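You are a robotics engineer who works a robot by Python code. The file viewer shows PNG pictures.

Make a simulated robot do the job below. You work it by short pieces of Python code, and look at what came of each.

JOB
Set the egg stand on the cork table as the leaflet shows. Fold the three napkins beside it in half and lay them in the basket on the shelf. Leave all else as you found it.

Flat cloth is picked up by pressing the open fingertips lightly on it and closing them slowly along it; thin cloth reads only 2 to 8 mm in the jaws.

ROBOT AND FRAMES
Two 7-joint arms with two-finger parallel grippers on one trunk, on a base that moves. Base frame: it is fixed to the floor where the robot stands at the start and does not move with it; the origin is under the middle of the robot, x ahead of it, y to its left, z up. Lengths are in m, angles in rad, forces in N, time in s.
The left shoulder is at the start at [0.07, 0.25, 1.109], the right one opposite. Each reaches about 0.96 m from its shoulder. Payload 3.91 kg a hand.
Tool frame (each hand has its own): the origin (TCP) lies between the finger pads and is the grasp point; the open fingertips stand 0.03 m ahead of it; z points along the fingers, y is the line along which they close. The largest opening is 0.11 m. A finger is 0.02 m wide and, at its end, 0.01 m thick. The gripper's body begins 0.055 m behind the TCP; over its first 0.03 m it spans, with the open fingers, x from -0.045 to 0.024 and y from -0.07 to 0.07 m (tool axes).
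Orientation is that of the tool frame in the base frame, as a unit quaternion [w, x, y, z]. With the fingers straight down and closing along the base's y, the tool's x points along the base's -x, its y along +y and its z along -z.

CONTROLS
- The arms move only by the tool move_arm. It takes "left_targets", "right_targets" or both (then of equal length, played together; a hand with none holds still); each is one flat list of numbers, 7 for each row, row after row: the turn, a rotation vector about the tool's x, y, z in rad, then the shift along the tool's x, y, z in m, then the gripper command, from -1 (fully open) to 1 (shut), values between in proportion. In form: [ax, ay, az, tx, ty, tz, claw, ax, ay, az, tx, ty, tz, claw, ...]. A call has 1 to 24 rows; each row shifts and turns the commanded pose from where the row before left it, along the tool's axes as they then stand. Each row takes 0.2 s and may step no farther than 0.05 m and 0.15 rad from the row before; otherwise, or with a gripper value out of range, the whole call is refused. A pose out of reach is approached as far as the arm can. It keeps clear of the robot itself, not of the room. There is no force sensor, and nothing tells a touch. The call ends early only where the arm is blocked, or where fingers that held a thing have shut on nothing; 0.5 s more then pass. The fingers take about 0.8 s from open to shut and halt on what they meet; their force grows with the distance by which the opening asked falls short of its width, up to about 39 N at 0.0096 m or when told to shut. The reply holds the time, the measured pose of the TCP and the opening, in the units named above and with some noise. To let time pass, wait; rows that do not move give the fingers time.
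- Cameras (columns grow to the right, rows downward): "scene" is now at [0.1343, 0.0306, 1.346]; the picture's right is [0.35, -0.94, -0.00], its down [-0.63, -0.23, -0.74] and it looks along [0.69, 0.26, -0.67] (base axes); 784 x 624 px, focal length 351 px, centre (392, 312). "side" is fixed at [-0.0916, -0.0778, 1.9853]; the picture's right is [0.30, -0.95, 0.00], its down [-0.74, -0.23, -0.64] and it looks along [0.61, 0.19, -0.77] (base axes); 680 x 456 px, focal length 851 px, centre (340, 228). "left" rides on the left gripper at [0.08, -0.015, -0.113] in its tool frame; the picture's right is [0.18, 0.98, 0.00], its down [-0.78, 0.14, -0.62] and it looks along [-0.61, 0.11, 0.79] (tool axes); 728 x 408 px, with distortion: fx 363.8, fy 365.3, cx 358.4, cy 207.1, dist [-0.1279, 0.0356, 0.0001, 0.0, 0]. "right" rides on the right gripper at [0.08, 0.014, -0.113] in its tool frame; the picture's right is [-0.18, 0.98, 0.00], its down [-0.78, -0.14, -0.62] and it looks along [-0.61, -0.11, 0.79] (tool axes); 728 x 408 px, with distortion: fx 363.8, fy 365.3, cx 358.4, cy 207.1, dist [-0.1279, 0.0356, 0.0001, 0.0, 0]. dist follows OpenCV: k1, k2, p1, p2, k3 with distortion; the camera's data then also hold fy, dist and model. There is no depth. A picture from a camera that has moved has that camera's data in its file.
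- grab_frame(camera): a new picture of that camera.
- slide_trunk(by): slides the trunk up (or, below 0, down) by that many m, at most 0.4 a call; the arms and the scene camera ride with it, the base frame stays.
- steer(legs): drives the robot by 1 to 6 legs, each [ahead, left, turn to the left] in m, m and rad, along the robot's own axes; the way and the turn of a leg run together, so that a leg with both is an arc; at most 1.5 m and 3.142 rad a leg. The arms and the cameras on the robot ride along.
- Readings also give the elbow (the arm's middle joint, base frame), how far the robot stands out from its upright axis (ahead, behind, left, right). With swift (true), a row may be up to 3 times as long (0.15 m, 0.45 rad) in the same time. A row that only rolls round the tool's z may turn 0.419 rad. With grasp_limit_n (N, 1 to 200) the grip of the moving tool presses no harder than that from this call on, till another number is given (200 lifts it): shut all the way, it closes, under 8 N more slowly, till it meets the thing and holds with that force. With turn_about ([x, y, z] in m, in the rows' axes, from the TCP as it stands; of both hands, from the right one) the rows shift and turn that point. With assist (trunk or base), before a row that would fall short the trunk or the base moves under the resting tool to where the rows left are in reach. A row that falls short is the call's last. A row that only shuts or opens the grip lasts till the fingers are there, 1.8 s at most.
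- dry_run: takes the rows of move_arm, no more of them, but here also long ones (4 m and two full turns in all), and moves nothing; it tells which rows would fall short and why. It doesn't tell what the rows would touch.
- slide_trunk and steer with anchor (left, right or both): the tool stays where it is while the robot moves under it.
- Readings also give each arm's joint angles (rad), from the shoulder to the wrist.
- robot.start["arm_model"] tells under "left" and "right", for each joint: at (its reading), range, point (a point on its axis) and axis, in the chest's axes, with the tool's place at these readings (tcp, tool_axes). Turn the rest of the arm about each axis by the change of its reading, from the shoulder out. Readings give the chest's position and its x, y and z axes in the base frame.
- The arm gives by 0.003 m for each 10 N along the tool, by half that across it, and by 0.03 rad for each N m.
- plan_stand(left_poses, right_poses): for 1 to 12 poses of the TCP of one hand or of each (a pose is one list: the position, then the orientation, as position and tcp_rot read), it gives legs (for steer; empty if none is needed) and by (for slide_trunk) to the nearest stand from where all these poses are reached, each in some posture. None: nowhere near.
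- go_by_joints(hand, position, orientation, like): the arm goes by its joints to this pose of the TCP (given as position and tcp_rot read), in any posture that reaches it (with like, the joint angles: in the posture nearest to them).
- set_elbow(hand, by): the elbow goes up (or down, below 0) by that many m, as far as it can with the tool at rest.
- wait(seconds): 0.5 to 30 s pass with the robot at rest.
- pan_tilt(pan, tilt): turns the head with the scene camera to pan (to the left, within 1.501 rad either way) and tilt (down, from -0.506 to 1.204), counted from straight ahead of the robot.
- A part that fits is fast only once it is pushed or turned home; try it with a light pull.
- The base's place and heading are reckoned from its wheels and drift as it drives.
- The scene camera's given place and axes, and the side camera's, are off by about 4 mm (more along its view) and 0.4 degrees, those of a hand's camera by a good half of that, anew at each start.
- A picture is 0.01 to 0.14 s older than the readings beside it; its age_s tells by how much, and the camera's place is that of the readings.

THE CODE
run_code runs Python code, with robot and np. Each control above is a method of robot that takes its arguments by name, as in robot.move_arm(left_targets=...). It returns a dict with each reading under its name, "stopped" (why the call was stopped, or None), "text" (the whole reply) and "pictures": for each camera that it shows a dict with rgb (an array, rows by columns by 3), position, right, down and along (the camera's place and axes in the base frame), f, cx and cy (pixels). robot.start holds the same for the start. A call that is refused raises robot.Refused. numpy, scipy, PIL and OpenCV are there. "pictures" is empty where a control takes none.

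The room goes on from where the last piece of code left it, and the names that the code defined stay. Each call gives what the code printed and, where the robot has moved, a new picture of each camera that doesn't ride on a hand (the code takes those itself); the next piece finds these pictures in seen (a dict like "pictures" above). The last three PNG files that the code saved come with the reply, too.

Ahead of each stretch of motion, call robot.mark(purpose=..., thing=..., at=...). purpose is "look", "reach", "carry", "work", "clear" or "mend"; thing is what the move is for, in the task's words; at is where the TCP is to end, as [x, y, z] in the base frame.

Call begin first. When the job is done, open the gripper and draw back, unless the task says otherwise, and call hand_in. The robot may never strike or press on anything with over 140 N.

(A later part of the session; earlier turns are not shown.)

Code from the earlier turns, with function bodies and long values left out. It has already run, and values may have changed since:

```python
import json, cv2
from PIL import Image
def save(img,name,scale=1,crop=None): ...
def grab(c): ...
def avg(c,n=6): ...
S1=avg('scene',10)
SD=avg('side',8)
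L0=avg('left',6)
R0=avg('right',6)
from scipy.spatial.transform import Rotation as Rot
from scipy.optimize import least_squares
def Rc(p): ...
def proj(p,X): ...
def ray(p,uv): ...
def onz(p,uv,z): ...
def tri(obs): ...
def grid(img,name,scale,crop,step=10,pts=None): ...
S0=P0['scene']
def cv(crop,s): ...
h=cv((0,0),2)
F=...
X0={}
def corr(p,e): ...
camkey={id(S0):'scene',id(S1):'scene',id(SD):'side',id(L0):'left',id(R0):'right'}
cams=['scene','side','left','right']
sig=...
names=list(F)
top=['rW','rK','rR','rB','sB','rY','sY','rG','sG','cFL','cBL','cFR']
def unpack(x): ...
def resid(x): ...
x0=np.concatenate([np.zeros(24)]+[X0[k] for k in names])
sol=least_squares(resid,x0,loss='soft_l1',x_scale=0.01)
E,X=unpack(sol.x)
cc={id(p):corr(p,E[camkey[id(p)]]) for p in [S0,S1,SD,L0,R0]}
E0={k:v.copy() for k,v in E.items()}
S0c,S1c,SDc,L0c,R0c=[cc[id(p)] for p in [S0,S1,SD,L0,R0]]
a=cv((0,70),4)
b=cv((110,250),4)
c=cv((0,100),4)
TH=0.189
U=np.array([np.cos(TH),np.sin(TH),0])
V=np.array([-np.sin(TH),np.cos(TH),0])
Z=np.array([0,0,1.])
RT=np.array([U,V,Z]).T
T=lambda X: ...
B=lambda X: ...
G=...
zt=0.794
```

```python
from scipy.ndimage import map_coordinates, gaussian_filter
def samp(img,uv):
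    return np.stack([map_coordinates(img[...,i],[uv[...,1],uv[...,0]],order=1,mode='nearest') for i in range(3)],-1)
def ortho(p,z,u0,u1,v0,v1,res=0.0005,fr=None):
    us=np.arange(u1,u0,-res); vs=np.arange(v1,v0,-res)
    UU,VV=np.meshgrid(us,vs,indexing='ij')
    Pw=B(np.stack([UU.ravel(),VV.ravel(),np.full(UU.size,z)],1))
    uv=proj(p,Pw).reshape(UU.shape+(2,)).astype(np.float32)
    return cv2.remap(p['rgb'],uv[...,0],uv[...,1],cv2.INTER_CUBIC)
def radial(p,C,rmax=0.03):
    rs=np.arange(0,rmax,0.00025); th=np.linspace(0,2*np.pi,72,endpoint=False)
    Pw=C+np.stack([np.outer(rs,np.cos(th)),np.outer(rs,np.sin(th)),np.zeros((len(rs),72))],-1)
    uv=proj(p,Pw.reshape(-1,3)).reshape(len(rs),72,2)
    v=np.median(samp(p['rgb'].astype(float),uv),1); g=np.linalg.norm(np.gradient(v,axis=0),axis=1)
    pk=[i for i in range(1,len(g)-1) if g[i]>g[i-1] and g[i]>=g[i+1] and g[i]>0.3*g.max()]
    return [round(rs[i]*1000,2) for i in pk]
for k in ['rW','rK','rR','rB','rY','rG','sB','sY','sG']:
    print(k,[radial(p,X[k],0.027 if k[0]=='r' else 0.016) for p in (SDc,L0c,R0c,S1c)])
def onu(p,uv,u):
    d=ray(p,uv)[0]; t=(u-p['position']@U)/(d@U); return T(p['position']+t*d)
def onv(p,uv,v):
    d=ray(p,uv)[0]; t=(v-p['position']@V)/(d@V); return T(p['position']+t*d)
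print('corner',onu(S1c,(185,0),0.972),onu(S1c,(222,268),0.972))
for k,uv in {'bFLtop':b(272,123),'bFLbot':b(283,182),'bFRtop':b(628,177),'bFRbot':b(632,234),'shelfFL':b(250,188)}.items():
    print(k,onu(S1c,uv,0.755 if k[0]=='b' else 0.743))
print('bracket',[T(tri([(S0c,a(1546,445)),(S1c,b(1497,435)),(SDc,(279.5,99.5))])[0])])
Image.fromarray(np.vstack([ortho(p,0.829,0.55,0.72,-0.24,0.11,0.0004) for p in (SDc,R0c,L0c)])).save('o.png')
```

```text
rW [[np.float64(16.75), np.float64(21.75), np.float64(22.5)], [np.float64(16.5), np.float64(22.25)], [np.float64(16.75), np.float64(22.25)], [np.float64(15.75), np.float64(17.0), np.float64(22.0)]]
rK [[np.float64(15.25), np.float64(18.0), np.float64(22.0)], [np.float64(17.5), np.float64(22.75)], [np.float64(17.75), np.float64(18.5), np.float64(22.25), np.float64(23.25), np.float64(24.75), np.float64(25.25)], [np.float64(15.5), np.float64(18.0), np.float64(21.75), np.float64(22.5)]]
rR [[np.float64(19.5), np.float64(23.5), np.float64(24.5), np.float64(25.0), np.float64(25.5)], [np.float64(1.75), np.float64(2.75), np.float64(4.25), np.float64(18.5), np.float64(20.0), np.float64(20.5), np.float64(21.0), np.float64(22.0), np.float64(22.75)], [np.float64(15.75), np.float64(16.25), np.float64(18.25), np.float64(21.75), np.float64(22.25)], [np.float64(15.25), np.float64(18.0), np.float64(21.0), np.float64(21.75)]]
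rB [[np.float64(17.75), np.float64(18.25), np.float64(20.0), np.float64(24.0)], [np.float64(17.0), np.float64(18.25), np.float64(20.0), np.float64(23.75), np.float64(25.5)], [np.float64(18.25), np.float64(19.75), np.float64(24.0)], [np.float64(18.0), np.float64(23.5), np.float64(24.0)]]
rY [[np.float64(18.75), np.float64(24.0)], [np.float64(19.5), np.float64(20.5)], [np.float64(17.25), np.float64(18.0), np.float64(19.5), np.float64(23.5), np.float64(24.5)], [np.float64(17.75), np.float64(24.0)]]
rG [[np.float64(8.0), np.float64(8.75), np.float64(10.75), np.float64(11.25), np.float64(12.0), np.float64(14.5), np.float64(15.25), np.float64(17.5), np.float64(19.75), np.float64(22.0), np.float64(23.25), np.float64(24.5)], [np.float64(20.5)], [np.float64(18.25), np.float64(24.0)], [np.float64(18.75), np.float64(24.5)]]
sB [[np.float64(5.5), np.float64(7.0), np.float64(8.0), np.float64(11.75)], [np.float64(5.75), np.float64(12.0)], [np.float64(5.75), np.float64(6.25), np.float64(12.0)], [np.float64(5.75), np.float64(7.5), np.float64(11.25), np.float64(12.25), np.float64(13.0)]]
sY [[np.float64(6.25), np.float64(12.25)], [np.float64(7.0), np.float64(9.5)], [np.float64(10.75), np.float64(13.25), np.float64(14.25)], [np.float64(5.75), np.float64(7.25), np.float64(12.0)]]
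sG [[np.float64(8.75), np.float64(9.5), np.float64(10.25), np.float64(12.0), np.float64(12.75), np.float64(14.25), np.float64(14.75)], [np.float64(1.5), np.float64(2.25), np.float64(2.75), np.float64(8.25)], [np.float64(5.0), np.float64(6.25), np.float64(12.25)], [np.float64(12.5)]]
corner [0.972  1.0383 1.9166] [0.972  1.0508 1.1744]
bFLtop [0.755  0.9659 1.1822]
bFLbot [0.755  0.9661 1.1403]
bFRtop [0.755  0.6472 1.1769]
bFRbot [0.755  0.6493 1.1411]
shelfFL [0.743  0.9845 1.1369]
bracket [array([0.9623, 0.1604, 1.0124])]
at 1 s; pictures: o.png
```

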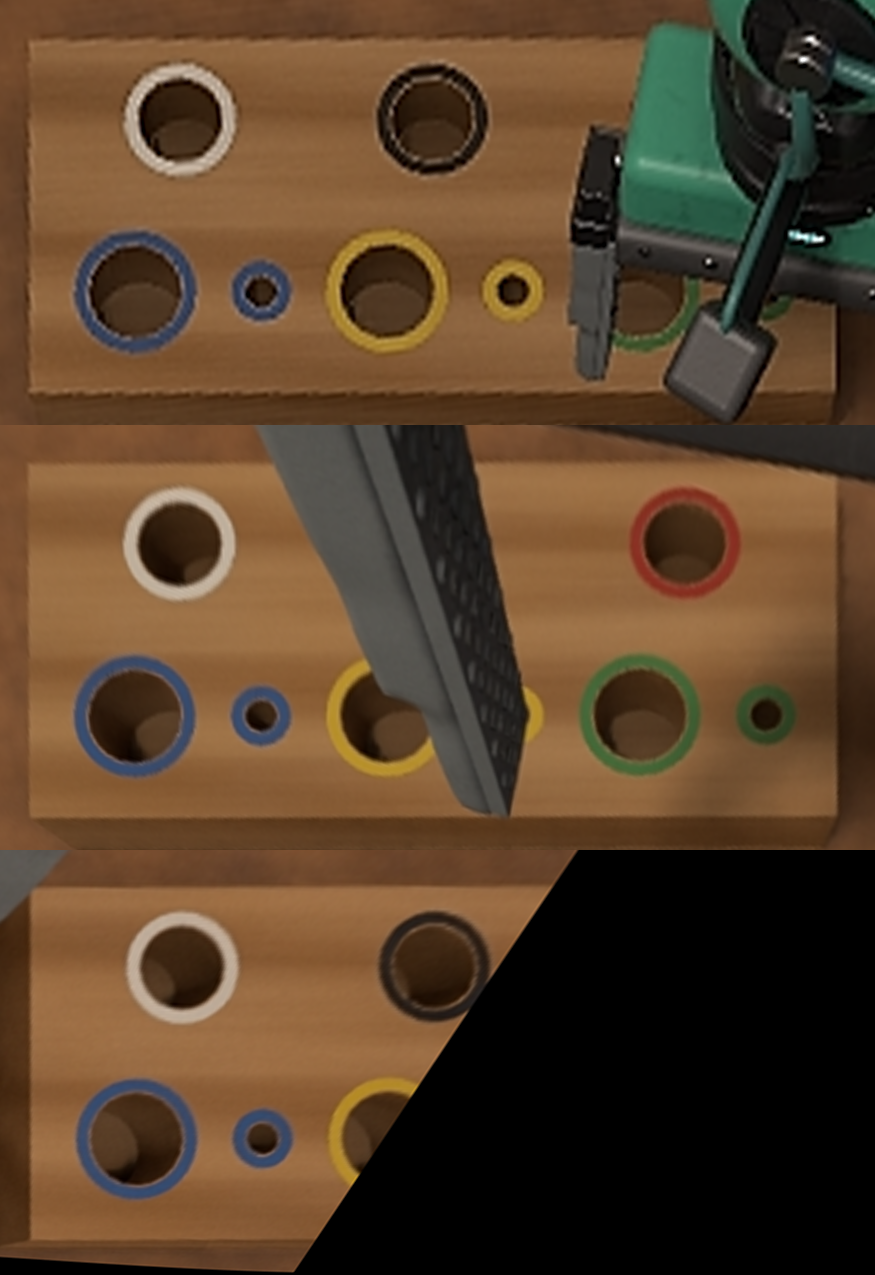

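```python
def sil(p,C,prof,axis=Z,nth=180):
    # outline (convex pieces) of a solid of revolution; returns list of polygons
    axis=np.array(axis,float); axis/=np.linalg.norm(axis)
    e1=np.cross(axis,[0,1,0.]); e1/=np.linalg.norm(e1); e2=np.cross(axis,e1)
    th=np.linspace(0,2*np.pi,nth,endpoint=False); circ=np.outer(np.cos(th),e1)+np.outer(np.sin(th),e2)
    return [proj(p,C+axis*z_+r_*circ) for z_,r_ in prof]
def overlay(p,items,name,scale,crop,ret=False):
    a=p['rgb'][crop[1]:crop[3],crop[0]:crop[2]]
    a=cv2.resize(a,None,fx=scale,fy=scale,interpolation=cv2.INTER_CUBIC).copy()
    for it in items:
        cs=sil(p,*it); m=np.zeros(a.shape[:2],np.uint8)
        f=lambda q:(((q-np.array(crop[:2])+.5)*scale-.5)*16).astype(np.int32)
        for i in range(max(1,len(cs)-1)):
            cv2.fillConvexPoly(m,cv2.convexHull(f(np.vstack(cs[i:i+2]))),255,8,4)
        cn,_=cv2.findContours(m,cv2.RETR_EXTERNAL,cv2.CHAIN_APPROX_NONE)
        cv2.drawContours(a,cn,-1,(0,255,255),1)
    if ret: return a
    Image.fromarray(a).save(name)
SHK=[(0,.014),(.059,.014),(.062,.012),(.064,.008),(.065,.001)]
CUP=[(0,.016),(.026,.016),(.044,.021),(.056,.022)]
def eggp(a_=.0198,b_=.026): return [(b_*np.sin(t),a_*np.cos(t)) for t in np.linspace(-1.55,1.55,15)]
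SPO=[(0,.004),(.09,.004)]
zt=0.801
items=[(np.r_[X[k][:2],zt],SHK) for k in ['capR','capW','capK']]+[(np.r_[X[k][:2],zt],CUP) for k in ['cupG','cupY','cupB']]+[(X[k],eggp()) for k in ['egg1','egg2','egg3']]+[(np.r_[X[k][:2],zt],SPO) for k in ['shG','shY']]
overlay(SDc,items,'a.png',7,(285,160,525,270))
overlay(S1c,items,'b.png',7,(470,415,710,535))
```

```text
at 1 s; pictures: a.png, b.png
```

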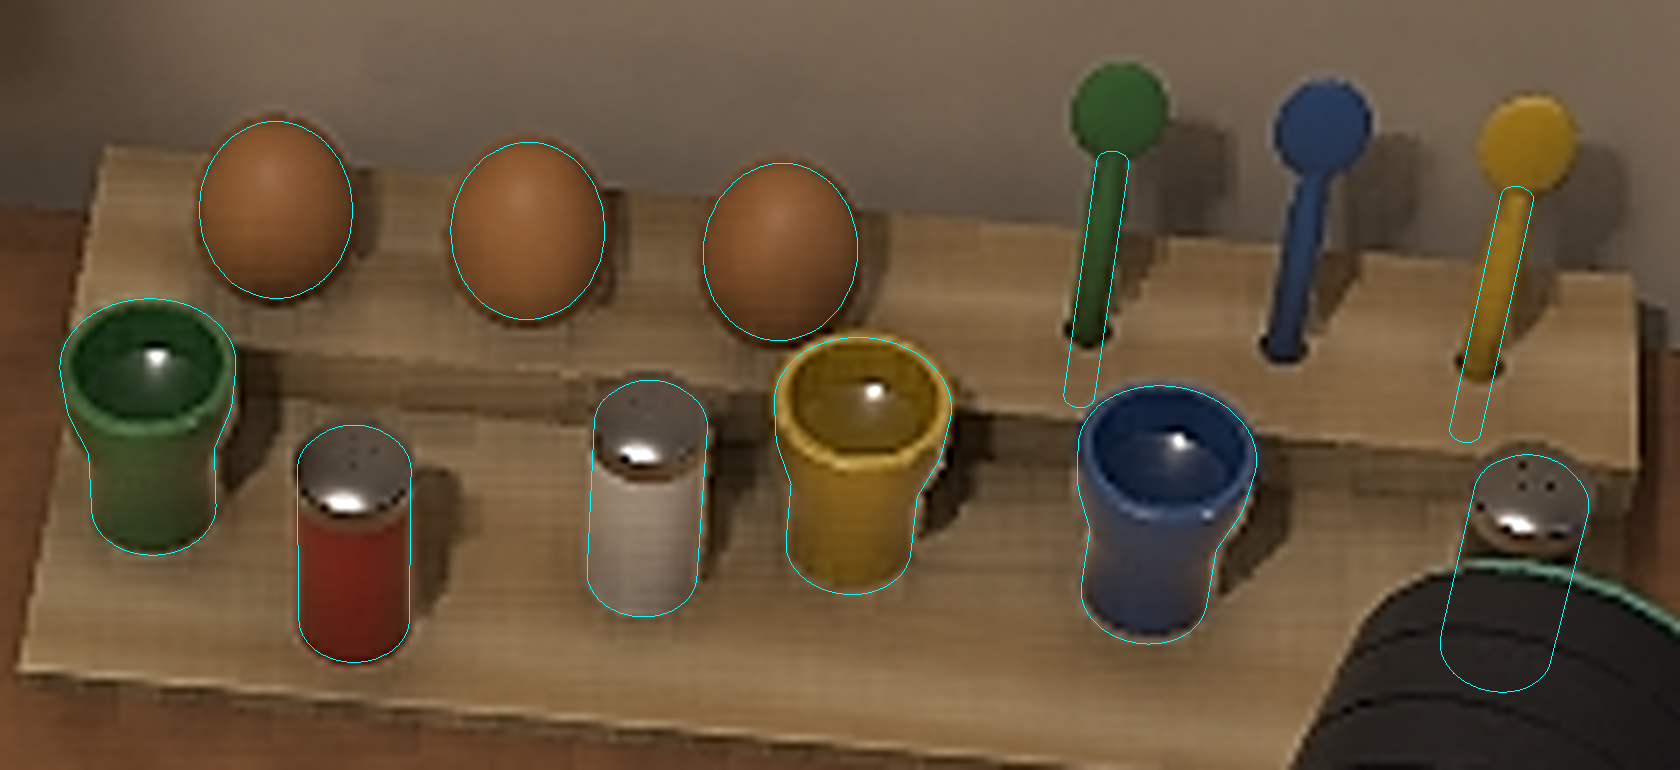

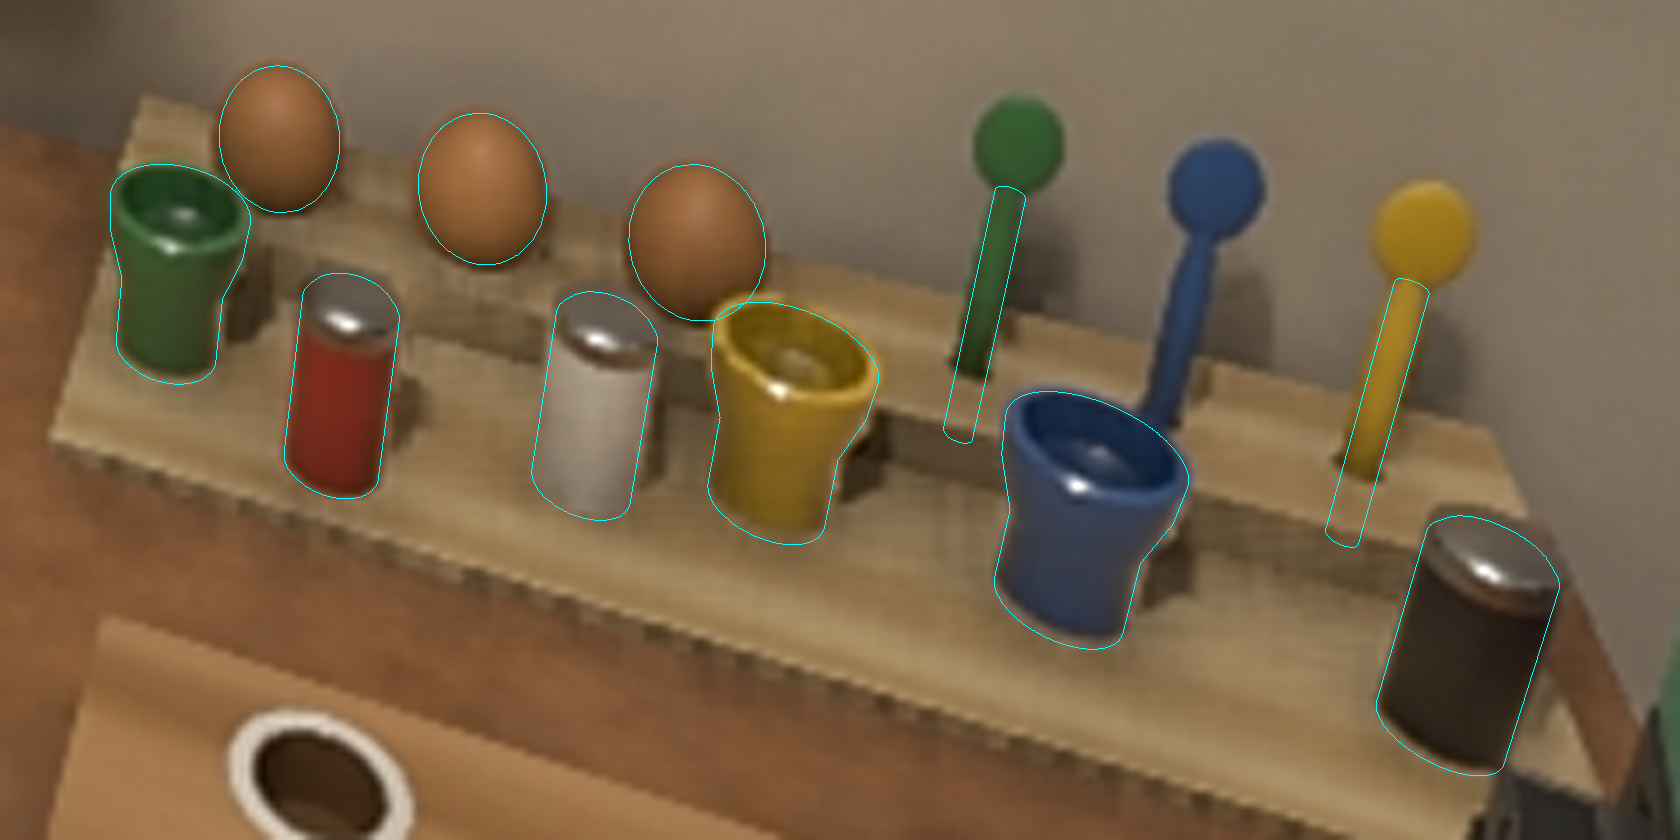

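```python
AM=robot.start['arm_model']
def fk(hand,q):
    m=AM[hand]; R=np.eye(3); t=np.zeros(3); pts=[]
    for i in range(7):
        ax=np.array(m['axis'][i]); ax=ax/np.linalg.norm(ax); p0=np.array(m['point'][i])
        pts.append(R@p0+t)
        Ri=Rot.from_rotvec(ax*(q[i]-m['at'][i])).as_matrix()
        t=R@(p0-Ri@p0)+t; R=R@Ri
    return R@np.array(m['tcp'])+t, R@np.array(m['tool_axes']).T, np.array(pts)
def Rtool(tilt=0,yaw=0,roll=0):
    # table axes: fingers down, tilt>0 points them towards the wall, yaw about vertical; result in base frame
    R0_=np.array([[-1,0,0],[0,1,0],[0,0,-1.]]).T
    return RT@Rot.from_euler('z',yaw,degrees=True).as_matrix()@Rot.from_euler('x',roll,degrees=True).as_matrix()@Rot.from_euler('y',-tilt,degrees=True).as_matrix()@R0_
def ik(hand,p,R,q0,chest,Rch,w=0.01):
    pl=Rch.T@(p-chest); Rl=Rch.T@R; rg=np.array(AM[hand]['range'])
    def f(q):
        pp,RR,_=fk(hand,q)
        return np.r_[(pp-pl),0.2*Rot.from_matrix(RR@Rl.T).as_rotvec(),w*0.1*(q-q0)]
    s=least_squares(f,np.clip(q0,rg[:,0]+.021,rg[:,1]-.021),bounds=(rg[:,0]+.02,rg[:,1]-.02))
    return s.x,np.linalg.norm(s.fun[:6]),fk(hand,s.x)[2]@Rch.T+chest
print(Rtool(20).T@np.eye(3), T(Rtool(20)[:,2]))
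qR=np.array(robot.start['right_joint angles'])
poses={'shW':((.843,-.023,.87),0,-30),'shK':((.8445,-.24,.87),20,0),'cupG':((.85,.103,.87),20,0),'egg1':((.905,.079,.87),20,0),'egg1up':((.88,.07,.95),20,0),'spG':((.905,-.13,.885),45,0),'spY':((.905,-.232,.885),45,0),
 'hB':((.595,.056,.87),20,0),'hG':((.595,-.146,.87),20,0),'sB':((.592,.005,.885),45,0),'sG':((.592,-.197,.885),45,0),'sGback':((.54,-.197,.94),45,0)}
for bu,bv in [(0.08,0.10),(0.12,0.12),(0.10,0.17)]:
    print(bu,bv)
    for k,(p,t_,y_) in poses.items():
        q,e,pts=ik('right',B(p),Rtool(t_,y_),qR,B([bu+.004,bv,1.109]),RT)
        print('  ',k,np.round(q,2),round(e,4),np.round(T(pts[3]),2))
r=robot.grab_frame(camera='right'); print(r['text'])
```

```text
[[-0.923  -0.1765 -0.342 ]
 [-0.1879  0.9822  0.    ]
 [ 0.3359  0.0643 -0.9397]] [ 0.342   0.     -0.9397]
0.08 0.1
   shW [ 1.53  0.26 -1.64  0.93 -1.55  1.48 -1.95] 0.0 [ 0.54 -0.24  1.09]
   shK [ 1.53  0.76 -1.67  1.29 -1.76  1.15 -2.55] 0.0 [ 0.45 -0.41  1.1 ]
   cupG [ 1.55  0.12 -1.73  1.05 -1.8   1.22 -2.14] 0.0 [ 0.55 -0.18  1.1 ]
   egg1 [ 1.54  0.04 -1.72  0.76 -1.73  1.19 -2.36] 0.0 [ 0.55 -0.15  1.09]
   egg1up [ 1.65  0.14 -1.68  0.96 -1.71  1.3  -2.28] 0.0 [ 0.55 -0.19  1.14]
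   spG [ 1.53  0.6  -1.74  1.34 -2.24  0.87 -2.08] 0.0 [ 0.49 -0.36  1.09]
   spY [ 1.51  0.76 -1.72  1.32 -2.15  0.77 -2.28] 0.0 [ 0.45 -0.41  1.09]
   hB [ 1.53  0.46 -1.71  2.04 -2.02  1.46 -1.51] 0.0 [ 0.52 -0.31  1.09]
   hG [ 1.52  1.02 -1.7   2.2  -2.03  1.33 -1.88] 0.0 [ 0.38 -0.48  1.1 ]
   sB [ 1.5   0.59 -1.79  2.29 -2.56  1.56 -1.36] 0.0 [ 0.49 -0.36  1.08]
   sG [ 1.42  1.24 -1.72  2.38 -2.6   1.17 -1.75] 0.0 [ 0.29 -0.52  1.08]
   sGback [ 1.42  1.33 -1.53  2.49 -2.37  1.26 -1.86] 0.019 [ 0.26 -0.53  1.09]
0.12 0.12
   shW [ 1.53  0.4  -1.65  1.17 -1.57  1.48 -1.84] 0.0 [ 0.57 -0.27  1.09]
   shK [ 1.53  0.87 -1.67  1.45 -1.79  1.15 -2.5 ] 0.0 [ 0.46 -0.42  1.1 ]
   cupG [ 1.56  0.23 -1.73  1.28 -1.85  1.25 -2.02] 0.0 [ 0.58 -0.2   1.1 ]
   egg1 [ 1.55  0.19 -1.72  1.05 -1.79  1.21 -2.21] 0.0 [ 0.59 -0.19  1.1 ]
   egg1up [ 1.66  0.26 -1.67  1.21 -1.75  1.33 -2.16] 0.0 [ 0.58 -0.22  1.14]
   spG [ 1.51  0.71 -1.72  1.51 -2.3   0.91 -2.03] 0.0 [ 0.5  -0.38  1.09]
   spY [ 1.5   0.87 -1.7   1.48 -2.2   0.8  -2.23] 0.0 [ 0.46 -0.42  1.09]
   hB [ 1.52  0.52 -1.7   2.18 -2.04  1.51 -1.44] 0.0 [ 0.55 -0.31  1.09]
   hG [ 1.51  1.12 -1.7   2.32 -2.05  1.34 -1.87] 0.0 [ 0.38 -0.48  1.09]
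   sB [ 1.48  0.65 -1.81  2.41 -2.6   1.63 -1.32] 0.0 [ 0.52 -0.36  1.07]
   sG [ 1.41  1.37 -1.75  2.48 -2.64  1.14 -1.76] 0.0 [ 0.29 -0.52  1.09]
   sGback [ 1.25  1.46 -1.33  2.49 -2.21  1.17 -2.02] 0.0467 [ 0.25 -0.53  1.09]
0.1 0.17
   shW [ 1.53  0.44 -1.64  1.1  -1.56  1.48 -1.96] 0.0 [ 0.54 -0.23  1.09]
   shK [ 1.52  0.88 -1.66  1.32 -1.73  1.13 -2.66] 0.0 [ 0.44 -0.38  1.09]
   cupG [ 1.56  0.31 -1.72  1.26 -1.83  1.23 -2.11] 0.0 [ 0.56 -0.18  1.1 ]
   egg1 [ 1.55  0.25 -1.71  1.02 -1.77  1.19 -2.31] 0.0 [ 0.56 -0.16  1.1 ]
   egg1up [ 1.65  0.33 -1.67  1.18 -1.74  1.31 -2.26] 0.0 [ 0.55 -0.19  1.14]
   spG [ 1.51  0.76 -1.72  1.42 -2.23  0.83 -2.16] 0.0 [ 0.47 -0.34  1.09]
   spY [ 1.5   0.89 -1.7   1.35 -2.08  0.72 -2.4 ] 0.0 [ 0.44 -0.38  1.09]
   hB [ 1.52  0.66 -1.7   2.19 -2.05  1.46 -1.57] 0.0 [ 0.5  -0.31  1.09]
   hG [ 1.51  1.22 -1.7   2.24 -2.01  1.27 -2.04] 0.0 [ 0.32 -0.45  1.1 ]
   sB [ 1.45  0.83 -1.77  2.41 -2.62  1.51 -1.45] 0.0 [ 0.45 -0.36  1.07]
   sG [ 1.44  1.47 -1.75  2.38 -2.56  0.99 -1.9 ] 0.0 [ 0.23 -0.48  1.1 ]
   sGback [ 1.42  1.61 -1.55  2.49 -2.3   1.04 -2.06] 0.0161 [ 0.17 -0.48  1.11]
taken
at 1 s; pictures: none, as the robot has not moved
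```

```python
robot.mark(purpose="reach",thing="white shaker",at=B([0.565,0.045,1.029]).tolist())
r=robot.steer(legs=[[0.057,0.136,0.183]])
print(r['text'])
r=robot.pan_tilt(pan=-0.22,tilt=0.72)
LAST=r
print(r['text'])
S2=avg('scene',6); R2=avg('right',5); L2=avg('left',4)
save(R2,'r.png',2)
```

```text
time_s: 3.0
left_position: [0.5047, 0.6299, 1.02]
left_tcp_rot: [0.002, -0.093, 0.996, -0.004]
left_finger_gap: 0.11
left_joint angles: [1.861, 1.166, -1.658, 1.838, 1.728, -1.702, 0.677]
left_elbow: [0.1672, 0.783, 1.1578]
right_position: [0.5455, 0.1474, 1.0284]
right_tcp_rot: [0.003, -0.094, 0.996, -0.001]
right_finger_gap: 0.11
right_joint angles: [1.756, 0.564, -1.482, 1.963, -1.361, 1.681, -1.726]
right_elbow: [0.533, -0.2229, 1.1749]
trunk travel left (down, up): [-0.544, 0.396]
robot x, y, heading: [0.0502, 0.1444, 0.191]
stands out: [0.6, 0.29, 0.68, 0.51]
chest position: [0.0493, 0.1426, 1.1088]
chest axes: [[0.9827, 0.1851, -0.0041], [-0.1851, 0.9827, -0.0021], [0.0037, 0.0028, 1.0]]
head pan, tilt: [0.62, 0.3]
time_s: 4.6
left_position: [0.5046, 0.6283, 1.0207]
left_tcp_rot: [0.003, -0.093, 0.996, -0.004]
left_finger_gap: 0.11
left_joint angles: [1.861, 1.168, -1.658, 1.838, 1.728, -1.702, 0.677]
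left_elbow: [0.1672, 0.783, 1.1578]
right_position: [0.5453, 0.1455, 1.0288]
right_tcp_rot: [0.003, -0.094, 0.996, 0.0]
right_finger_gap: 0.11
right_joint angles: [1.756, 0.564, -1.482, 1.965, -1.361, 1.681, -1.726]
right_elbow: [0.5329, -0.2243, 1.1751]
trunk travel left (down, up): [-0.544, 0.396]
robot x, y, heading: [0.0502, 0.1441, 0.189]
stands out: [0.6, 0.29, 0.68, 0.52]
chest position: [0.049, 0.1408, 1.109]
chest axes: [[0.9828, 0.1844, -0.0037], [-0.1844, 0.9828, -0.001], [0.0035, 0.0017, 1.0]]
head pan, tilt: [-0.22, 0.721]
at 5 s; pictures: scene, side, r.png
```

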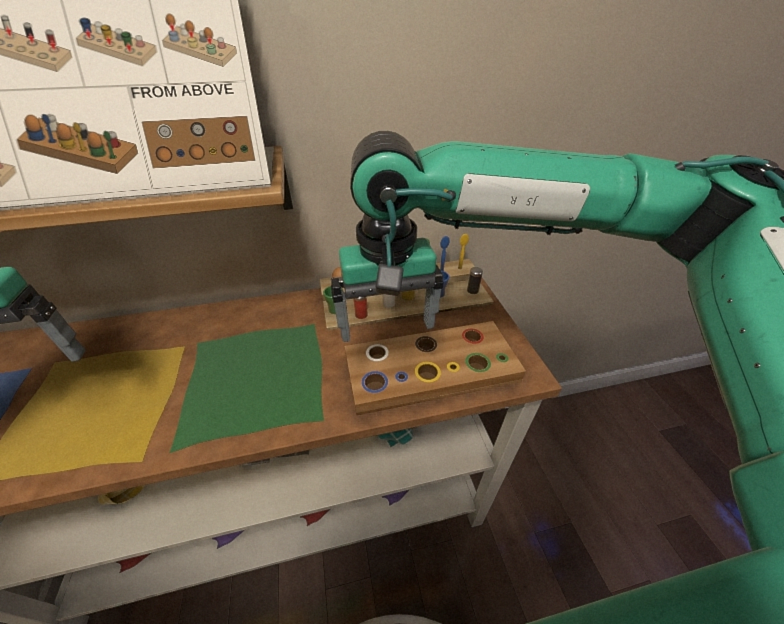

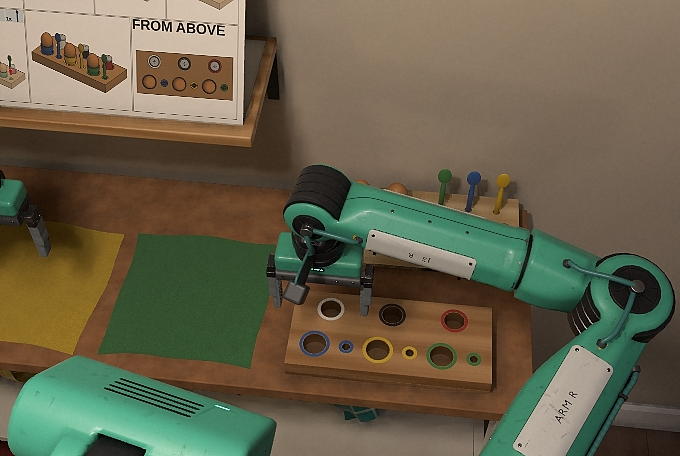

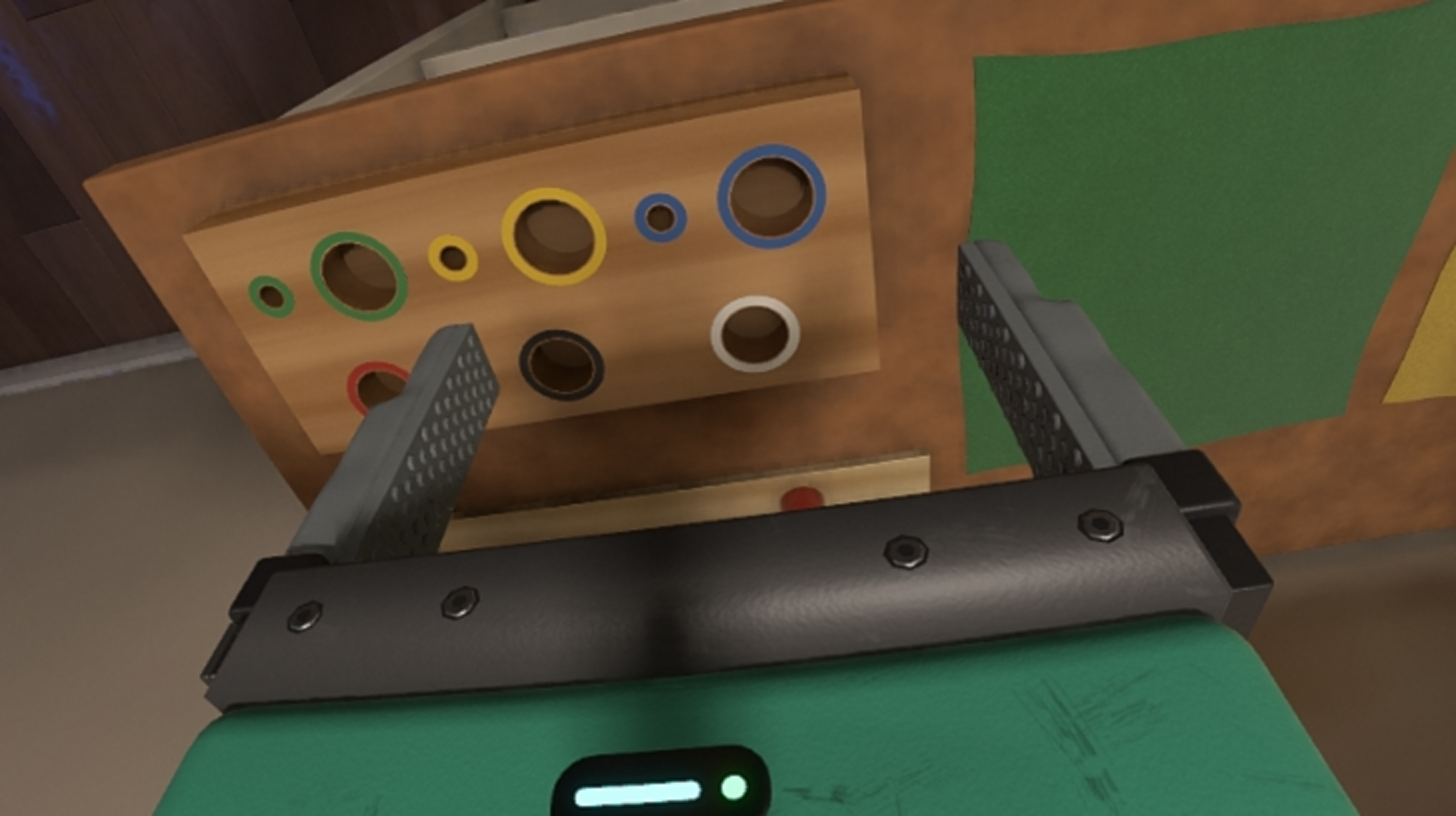

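```python
def q2R(q): return Rot.from_quat([q[1],q[2],q[3],q[0]]).as_matrix()
def R2q(R):
    q=Rot.from_matrix(R).as_quat(); return [q[3],q[0],q[1],q[2]]
# nominal camera-in-tool
CIT={}
for hnd,p in (('right',R2),('left',L2)):
    Rt=q2R(LAST[hnd+'_tcp_rot']); pt=np.array(LAST[hnd+'_position'])
    CIT[hnd]=(Rt.T@(p['position']-pt),Rt.T@Rc(p)); print(hnd,CIT[hnd])
for hnd,p in (('right',robot.start['pictures']['right']),('left',robot.start['pictures']['left'])):
    Rt=q2R(robot.start[hnd+'_tcp_rot']); pt=np.array(robot.start[hnd+'_position'])
    print(hnd,(Rt.T@(p['position']-pt),Rt.T@Rc(p)))
def toolcam(hnd,p,cit=None):
    t,R=(cit or CIT)[hnd]; q=dict(p); q['position']=t; q['right'],q['down'],q['along']=R.T; return q
tips=np.array([[sx*.01,sy*.055,z] for sy in(-1,1) for sx in (-1,1) for z in (0.03,0.0,-0.03)])
grid(R2,'a.png',5,(120,100,420,300),pts=proj(toolcam('right',R2),tips))
grid(R2,'b.png',5,(400,100,700,300),pts=proj(toolcam('right',R2),tips))
print(proj(toolcam('right',R2),tips))
```

```text
right (array([ 0.0793,  0.0146, -0.1121]), array([[-0.1779, -0.7766, -0.6044],
       [ 0.9841, -0.1402, -0.1094],
       [ 0.0002, -0.6142,  0.7891]]))
left (array([ 0.0798, -0.0143, -0.1127]), array([[ 0.1783, -0.7764, -0.6045],
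       [ 0.984 ,  0.1403,  0.1099],
       [-0.0005, -0.6144,  0.789 ]]))
right (array([ 0.0792,  0.0149, -0.1123]), array([[-0.1791, -0.7769, -0.6036],
       [ 0.9838, -0.1413, -0.1101],
       [ 0.0003, -0.6135,  0.7897]]))
left (array([ 0.0799, -0.0142, -0.1128]), array([[ 0.179 , -0.7761, -0.6047],
       [ 0.9838,  0.1407,  0.1107],
       [-0.0008, -0.6148,  0.7887]]))
[[249.6694 190.1352]
 [233.0083 231.6991]
 [211.1883 287.8166]
 [234.3546 154.484 ]
 [213.4764 193.438 ]
 [185.1906 247.9008]
 [481.6065 154.7274]
 [502.3097 193.7179]
 [530.3592 248.2316]
 [482.3222 113.7783]
 [505.4575 148.516 ]
 [538.206  199.2643]]
at 5 s; pictures: a.png, b.png
```

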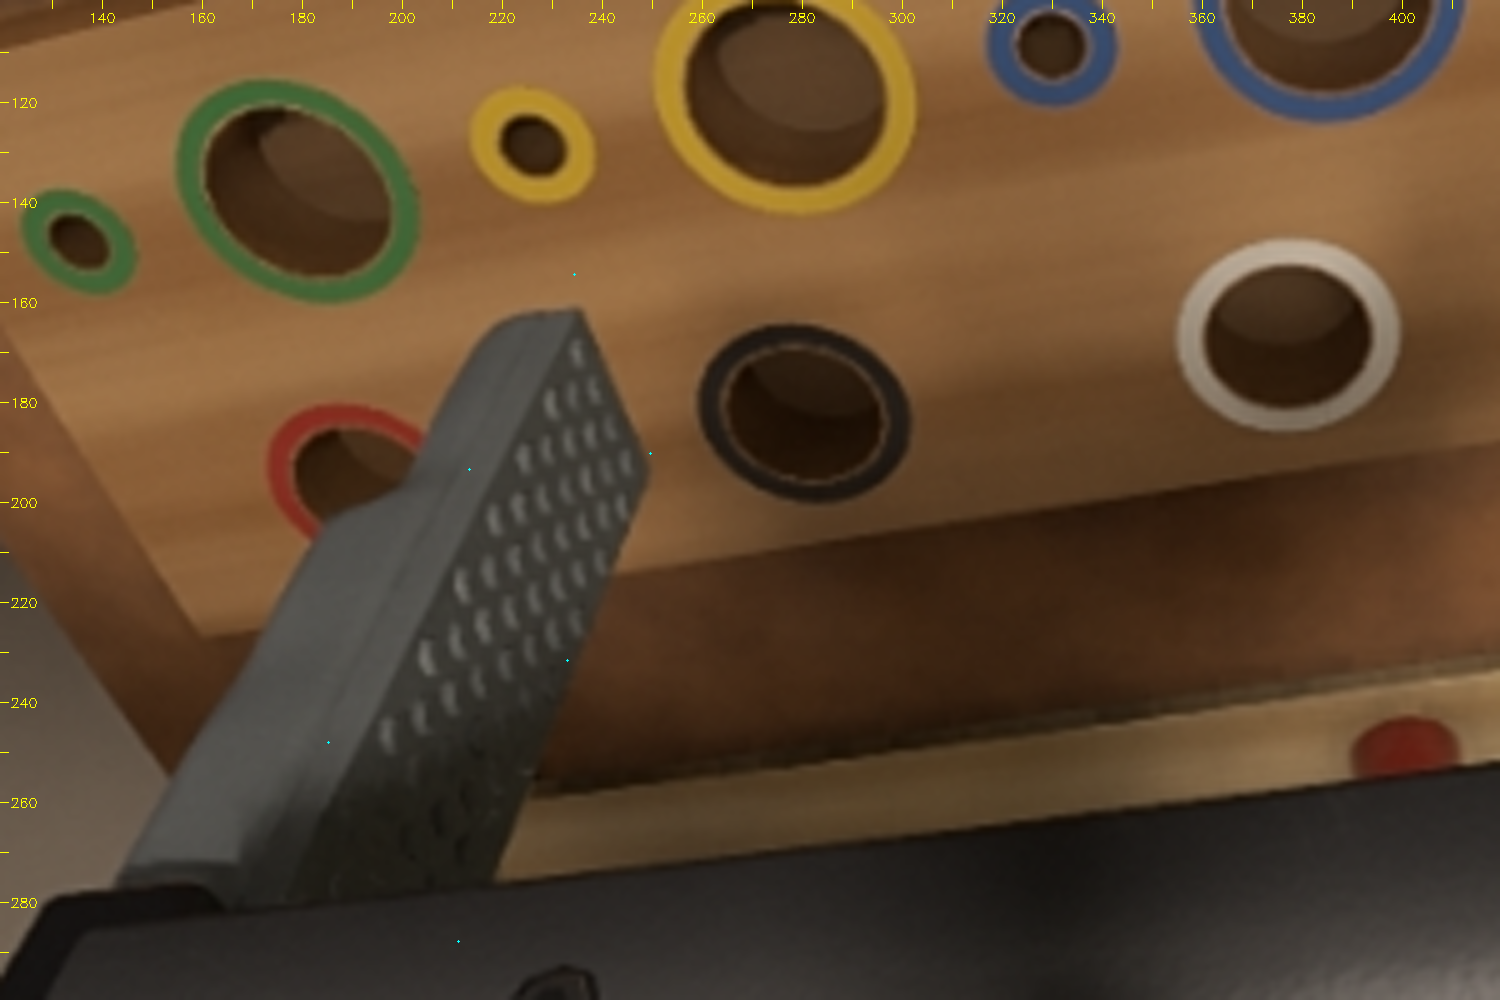

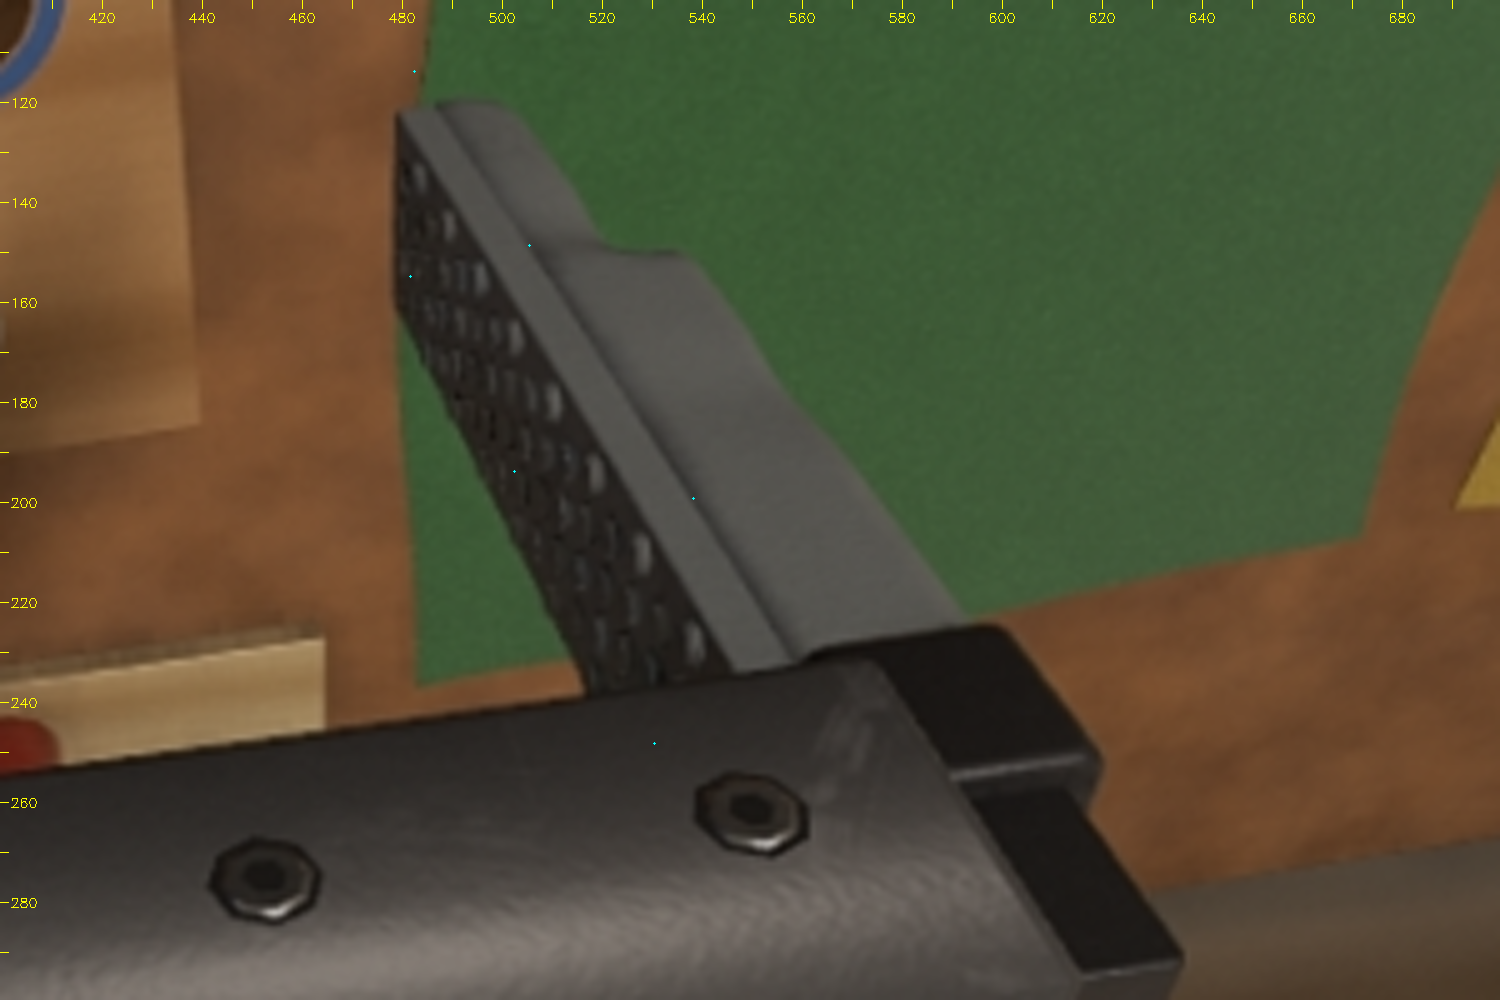

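```python
RINGS={'rW':(.6721,.0378,.0222),'rK':(.6721,-.0631,.0222),'rR':(.6721,-.1641,.0222),'rB':(.6032,.0559,.024),'rY':(.6032,-.045,.024),'rG':(.6032,-.1458,.024),'sB':(.6037,.0055,.012),'sY':(.6037,-.0954,.012),'sG':(.6037,-.1963,.012)}
ZB=0.829
def snap(img,uv,n,rng=2.5):
    s=np.arange(-rng-1,rng+1.01,0.25); tg=np.stack([-n[:,1],n[:,0]],1)
    v=sum(samp(img,uv[:,None,:]+s[None,:,None]*n[:,None,:]+o*tg[:,None,:]) for o in(-.7,0,.7))/3
    g=np.linalg.norm(v[:,4:]-v[:,:-4],axis=2); sc=s[2:-2]
    g=gaussian_filter(g,(0,1.5)); i=np.clip(g.argmax(1),1,len(sc)-2); k=np.arange(len(uv))
    den=g[k,i-1]-2*g[k,i]+g[k,i+1]; fr=np.clip(np.where(den<-1e-6,.5*(g[k,i-1]-g[k,i+1])/np.minimum(den,-1e-6),0),-1,1)
    off=sc[i]+.25*fr; H,W=img.shape[:2]
    ok=(np.abs(off)<rng)&(uv[:,0]>4)&(uv[:,0]<W-5)&(uv[:,1]>4)&(uv[:,1]<H-5)
    return off,g[k,i]*ok
def circ(c,r,n=48):
    th=np.linspace(0,2*np.pi,n,endpoint=False)
    return B(np.stack([c[0]+r*np.cos(th),c[1]+r*np.sin(th),np.full(n,c[2])],1))
def nrm(uv):
    t=np.roll(uv,-1,0)-np.roll(uv,1,0); n=np.stack([t[:,1],-t[:,0]],1); return n/np.linalg.norm(n,axis=1,keepdims=True)
def edgefit(p,model,x0,sig,rngs=(4,2.5,1.5,1.5),thr=5,mask=None):
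    # model(x)-> uv(N,2), normals(N,2)
    img=p['rgb'].astype(float); x=np.array(x0,float); x0=x.copy(); sig=np.array(sig,float)
    for rg in rngs:
        uv,n=model(x); off,g=snap(img,uv,n,rg); ok=g>thr
        if mask is not None: ok&=mask(uv)
        tg=uv+off[:,None]*n
        f=lambda y:np.r_[(((model(x0+y*sig)[0]-tg)*n).sum(1))[ok]/0.5,y*1.0]
        s=least_squares(f,(x-x0)/sig,loss='cauchy',f_scale=1.0,diff_step=None); x=x0+s.x*sig
    res=s.fun[:ok.sum()]*.5
    return x,dict(n=int(ok.sum()),N=len(ok),inl=int((np.abs(res)<.6).sum()),med=round(float(np.median(np.abs(res))),2),pts=tg[ok])
def ringmodel(pc,keys):
    def m(e):
        q=corr(pc,e); uvs=[proj(q,circ((RINGS[k][0],RINGS[k][1],ZB),RINGS[k][2],48 if k[0]=='r' else 24)) for k in keys]
        return np.vstack(uvs),np.vstack([nrm(u) for u in uvs])
    return m
def coarse(pc,keys,span=0.008):
    img=gaussian_filter(pc['rgb'].astype(float),(.7,.7,0)); best=(-1,None); R=Rc(pc)
    def pts(dr): return np.vstack([circ((RINGS[k][0],RINGS[k][1],ZB),RINGS[k][2]+dr,24) for k in keys])
    Pi,Po=pts(-.002),pts(.002); Pi2,Po2=pts(-.004),pts(.004)
    for du in np.arange(-span,span+1e-9,.001):
        for dv in np.arange(-span,span+1e-9,.001):
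            d=B([du,dv,0]); A_,B_,C_,D_=[samp(img,proj(pc,P+d)) for P in (Pi,Po,Pi2,Po2)]
            s=np.minimum(np.linalg.norm(A_-B_,axis=1),60).mean()-np.minimum(np.linalg.norm(B_-D_,axis=1),60).mean()-np.minimum(np.linalg.norm(A_-C_,axis=1),60).mean()
            if s>best[0] or best[1] is None: best=(s,d)
    return np.r_[-R.T@best[1],0,0,0]
def pnp(pc,keys=None,span=0.008,mask=None):
    keys=keys or list(RINGS); e0=coarse(pc,keys,span)
    e,info=edgefit(pc,ringmodel(pc,keys),e0,[.002]*3+[.004]*3,rngs=(3,2,1.5,1.5),mask=mask)
    return corr(pc,e),e,info
SD2=corr(avg('side',6),E0['side'])
for nm,p in (('R0',R0c),('R2',corr(R2,E0['right'])),('SD2',SD2),('S2',corr(S2,E0['scene']))):
    q,e,info=pnp(p); print(nm,'dpos(table axes)',T(q['position']-p['position']),'drot',T(Rc(p)@e[3:]),{k:v for k,v in info.items() if k!='pts'})
    out=[]
    for k in RINGS:
        def m(x):
            uv=proj(q,circ((x[0],x[1],ZB),x[2])); return uv,nrm(uv)
        x,i2=edgefit(q,m,RINGS[k],[.002,.002,.001],rngs=(1.5,1.5)); out.append(k+str(np.round((x-RINGS[k])*1000,1))+str(i2['inl']))
    print('   ',*out)
```

```text
R0 dpos(table axes) [-0.0004  0.0004 -0.0004] drot [-0.0002  0.0002 -0.0022] {'n': 304, 'N': 360, 'inl': 287, 'med': 0.14}
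    rW[-0.1  0.   0.1]48 rK[ 0.6 -0.5  0.2]12 rR[-0.1  0.  -0.1]48 rB[ 0.1 -0.   0.1]48 rY[0.2 0.1 0.2]30 rG[ 0.2 -0.1  0.1]48 sB[-0.3 -0.1 -0.2]48 sY[ 0.1 -0.7 -0.8]22 sG[-0.3  0.  -0.2]48
R2 dpos(table axes) [-0.0014 -0.0006 -0.0006] drot [-0.0005 -0.0007 -0.006 ] {'n': 343, 'N': 360, 'inl': 337, 'med': 0.13}
    rW[-0.1 -0.   0. ]48 rK[-0.  -0.1 -0.1]48 rR[0.3 0.2 0.2]29 rB[0.1 0.  0.1]48 rY[0.1 0.  0.2]48 rG[0.2 0.  0.1]48 sB[-0.3 -0.  -0.2]48 sY[-0.3 -0.1 -0.1]48 sG[-0.3  0.  -0.2]48
SD2 dpos(table axes) [-0.0014  0.0002  0.0014] drot [ 0.0003 -0.0001 -0.0012] {'n': 357, 'N': 360, 'inl': 357, 'med': 0.1}
    rW[-0.   0.  -0.1]48 rK[-0.  -0.  -0.2]48 rR[ 0.   0.1 -0.1]48 rB[ 0.1 -0.   0.1]48 rY[0.1 0.  0.2]48 rG[ 0.3 -0.1  0.1]48 sB[-0.3 -0.1 -0.3]48 sY[-0.1  0.  -0.1]47 sG[-0.3  0.  -0.2]48
S2 dpos(table axes) [-0.0011 -0.0003  0.0005] drot [ 0.0012 -0.0003 -0.0039] {'n': 274, 'N': 360, 'inl': 274, 'med': 0.1}
    rW[ 0.1  0.  -0. ]19 rK[ 0.1 -0.  -0.2]48 rR[-0.1  0.1 -0.2]48 rB[ 0.1 -0.   0.2]48 rY[ 0.2 -0.1  0.2]20 rG[ 0.3 -0.1  0.1]40 sB[-0.5  0.  -0.3]48 sY[-0.2  0.  -0.1]19 sG[-0.2  0.1 -0.3]33
at 5 s; pictures: none, as the robot has not moved
```

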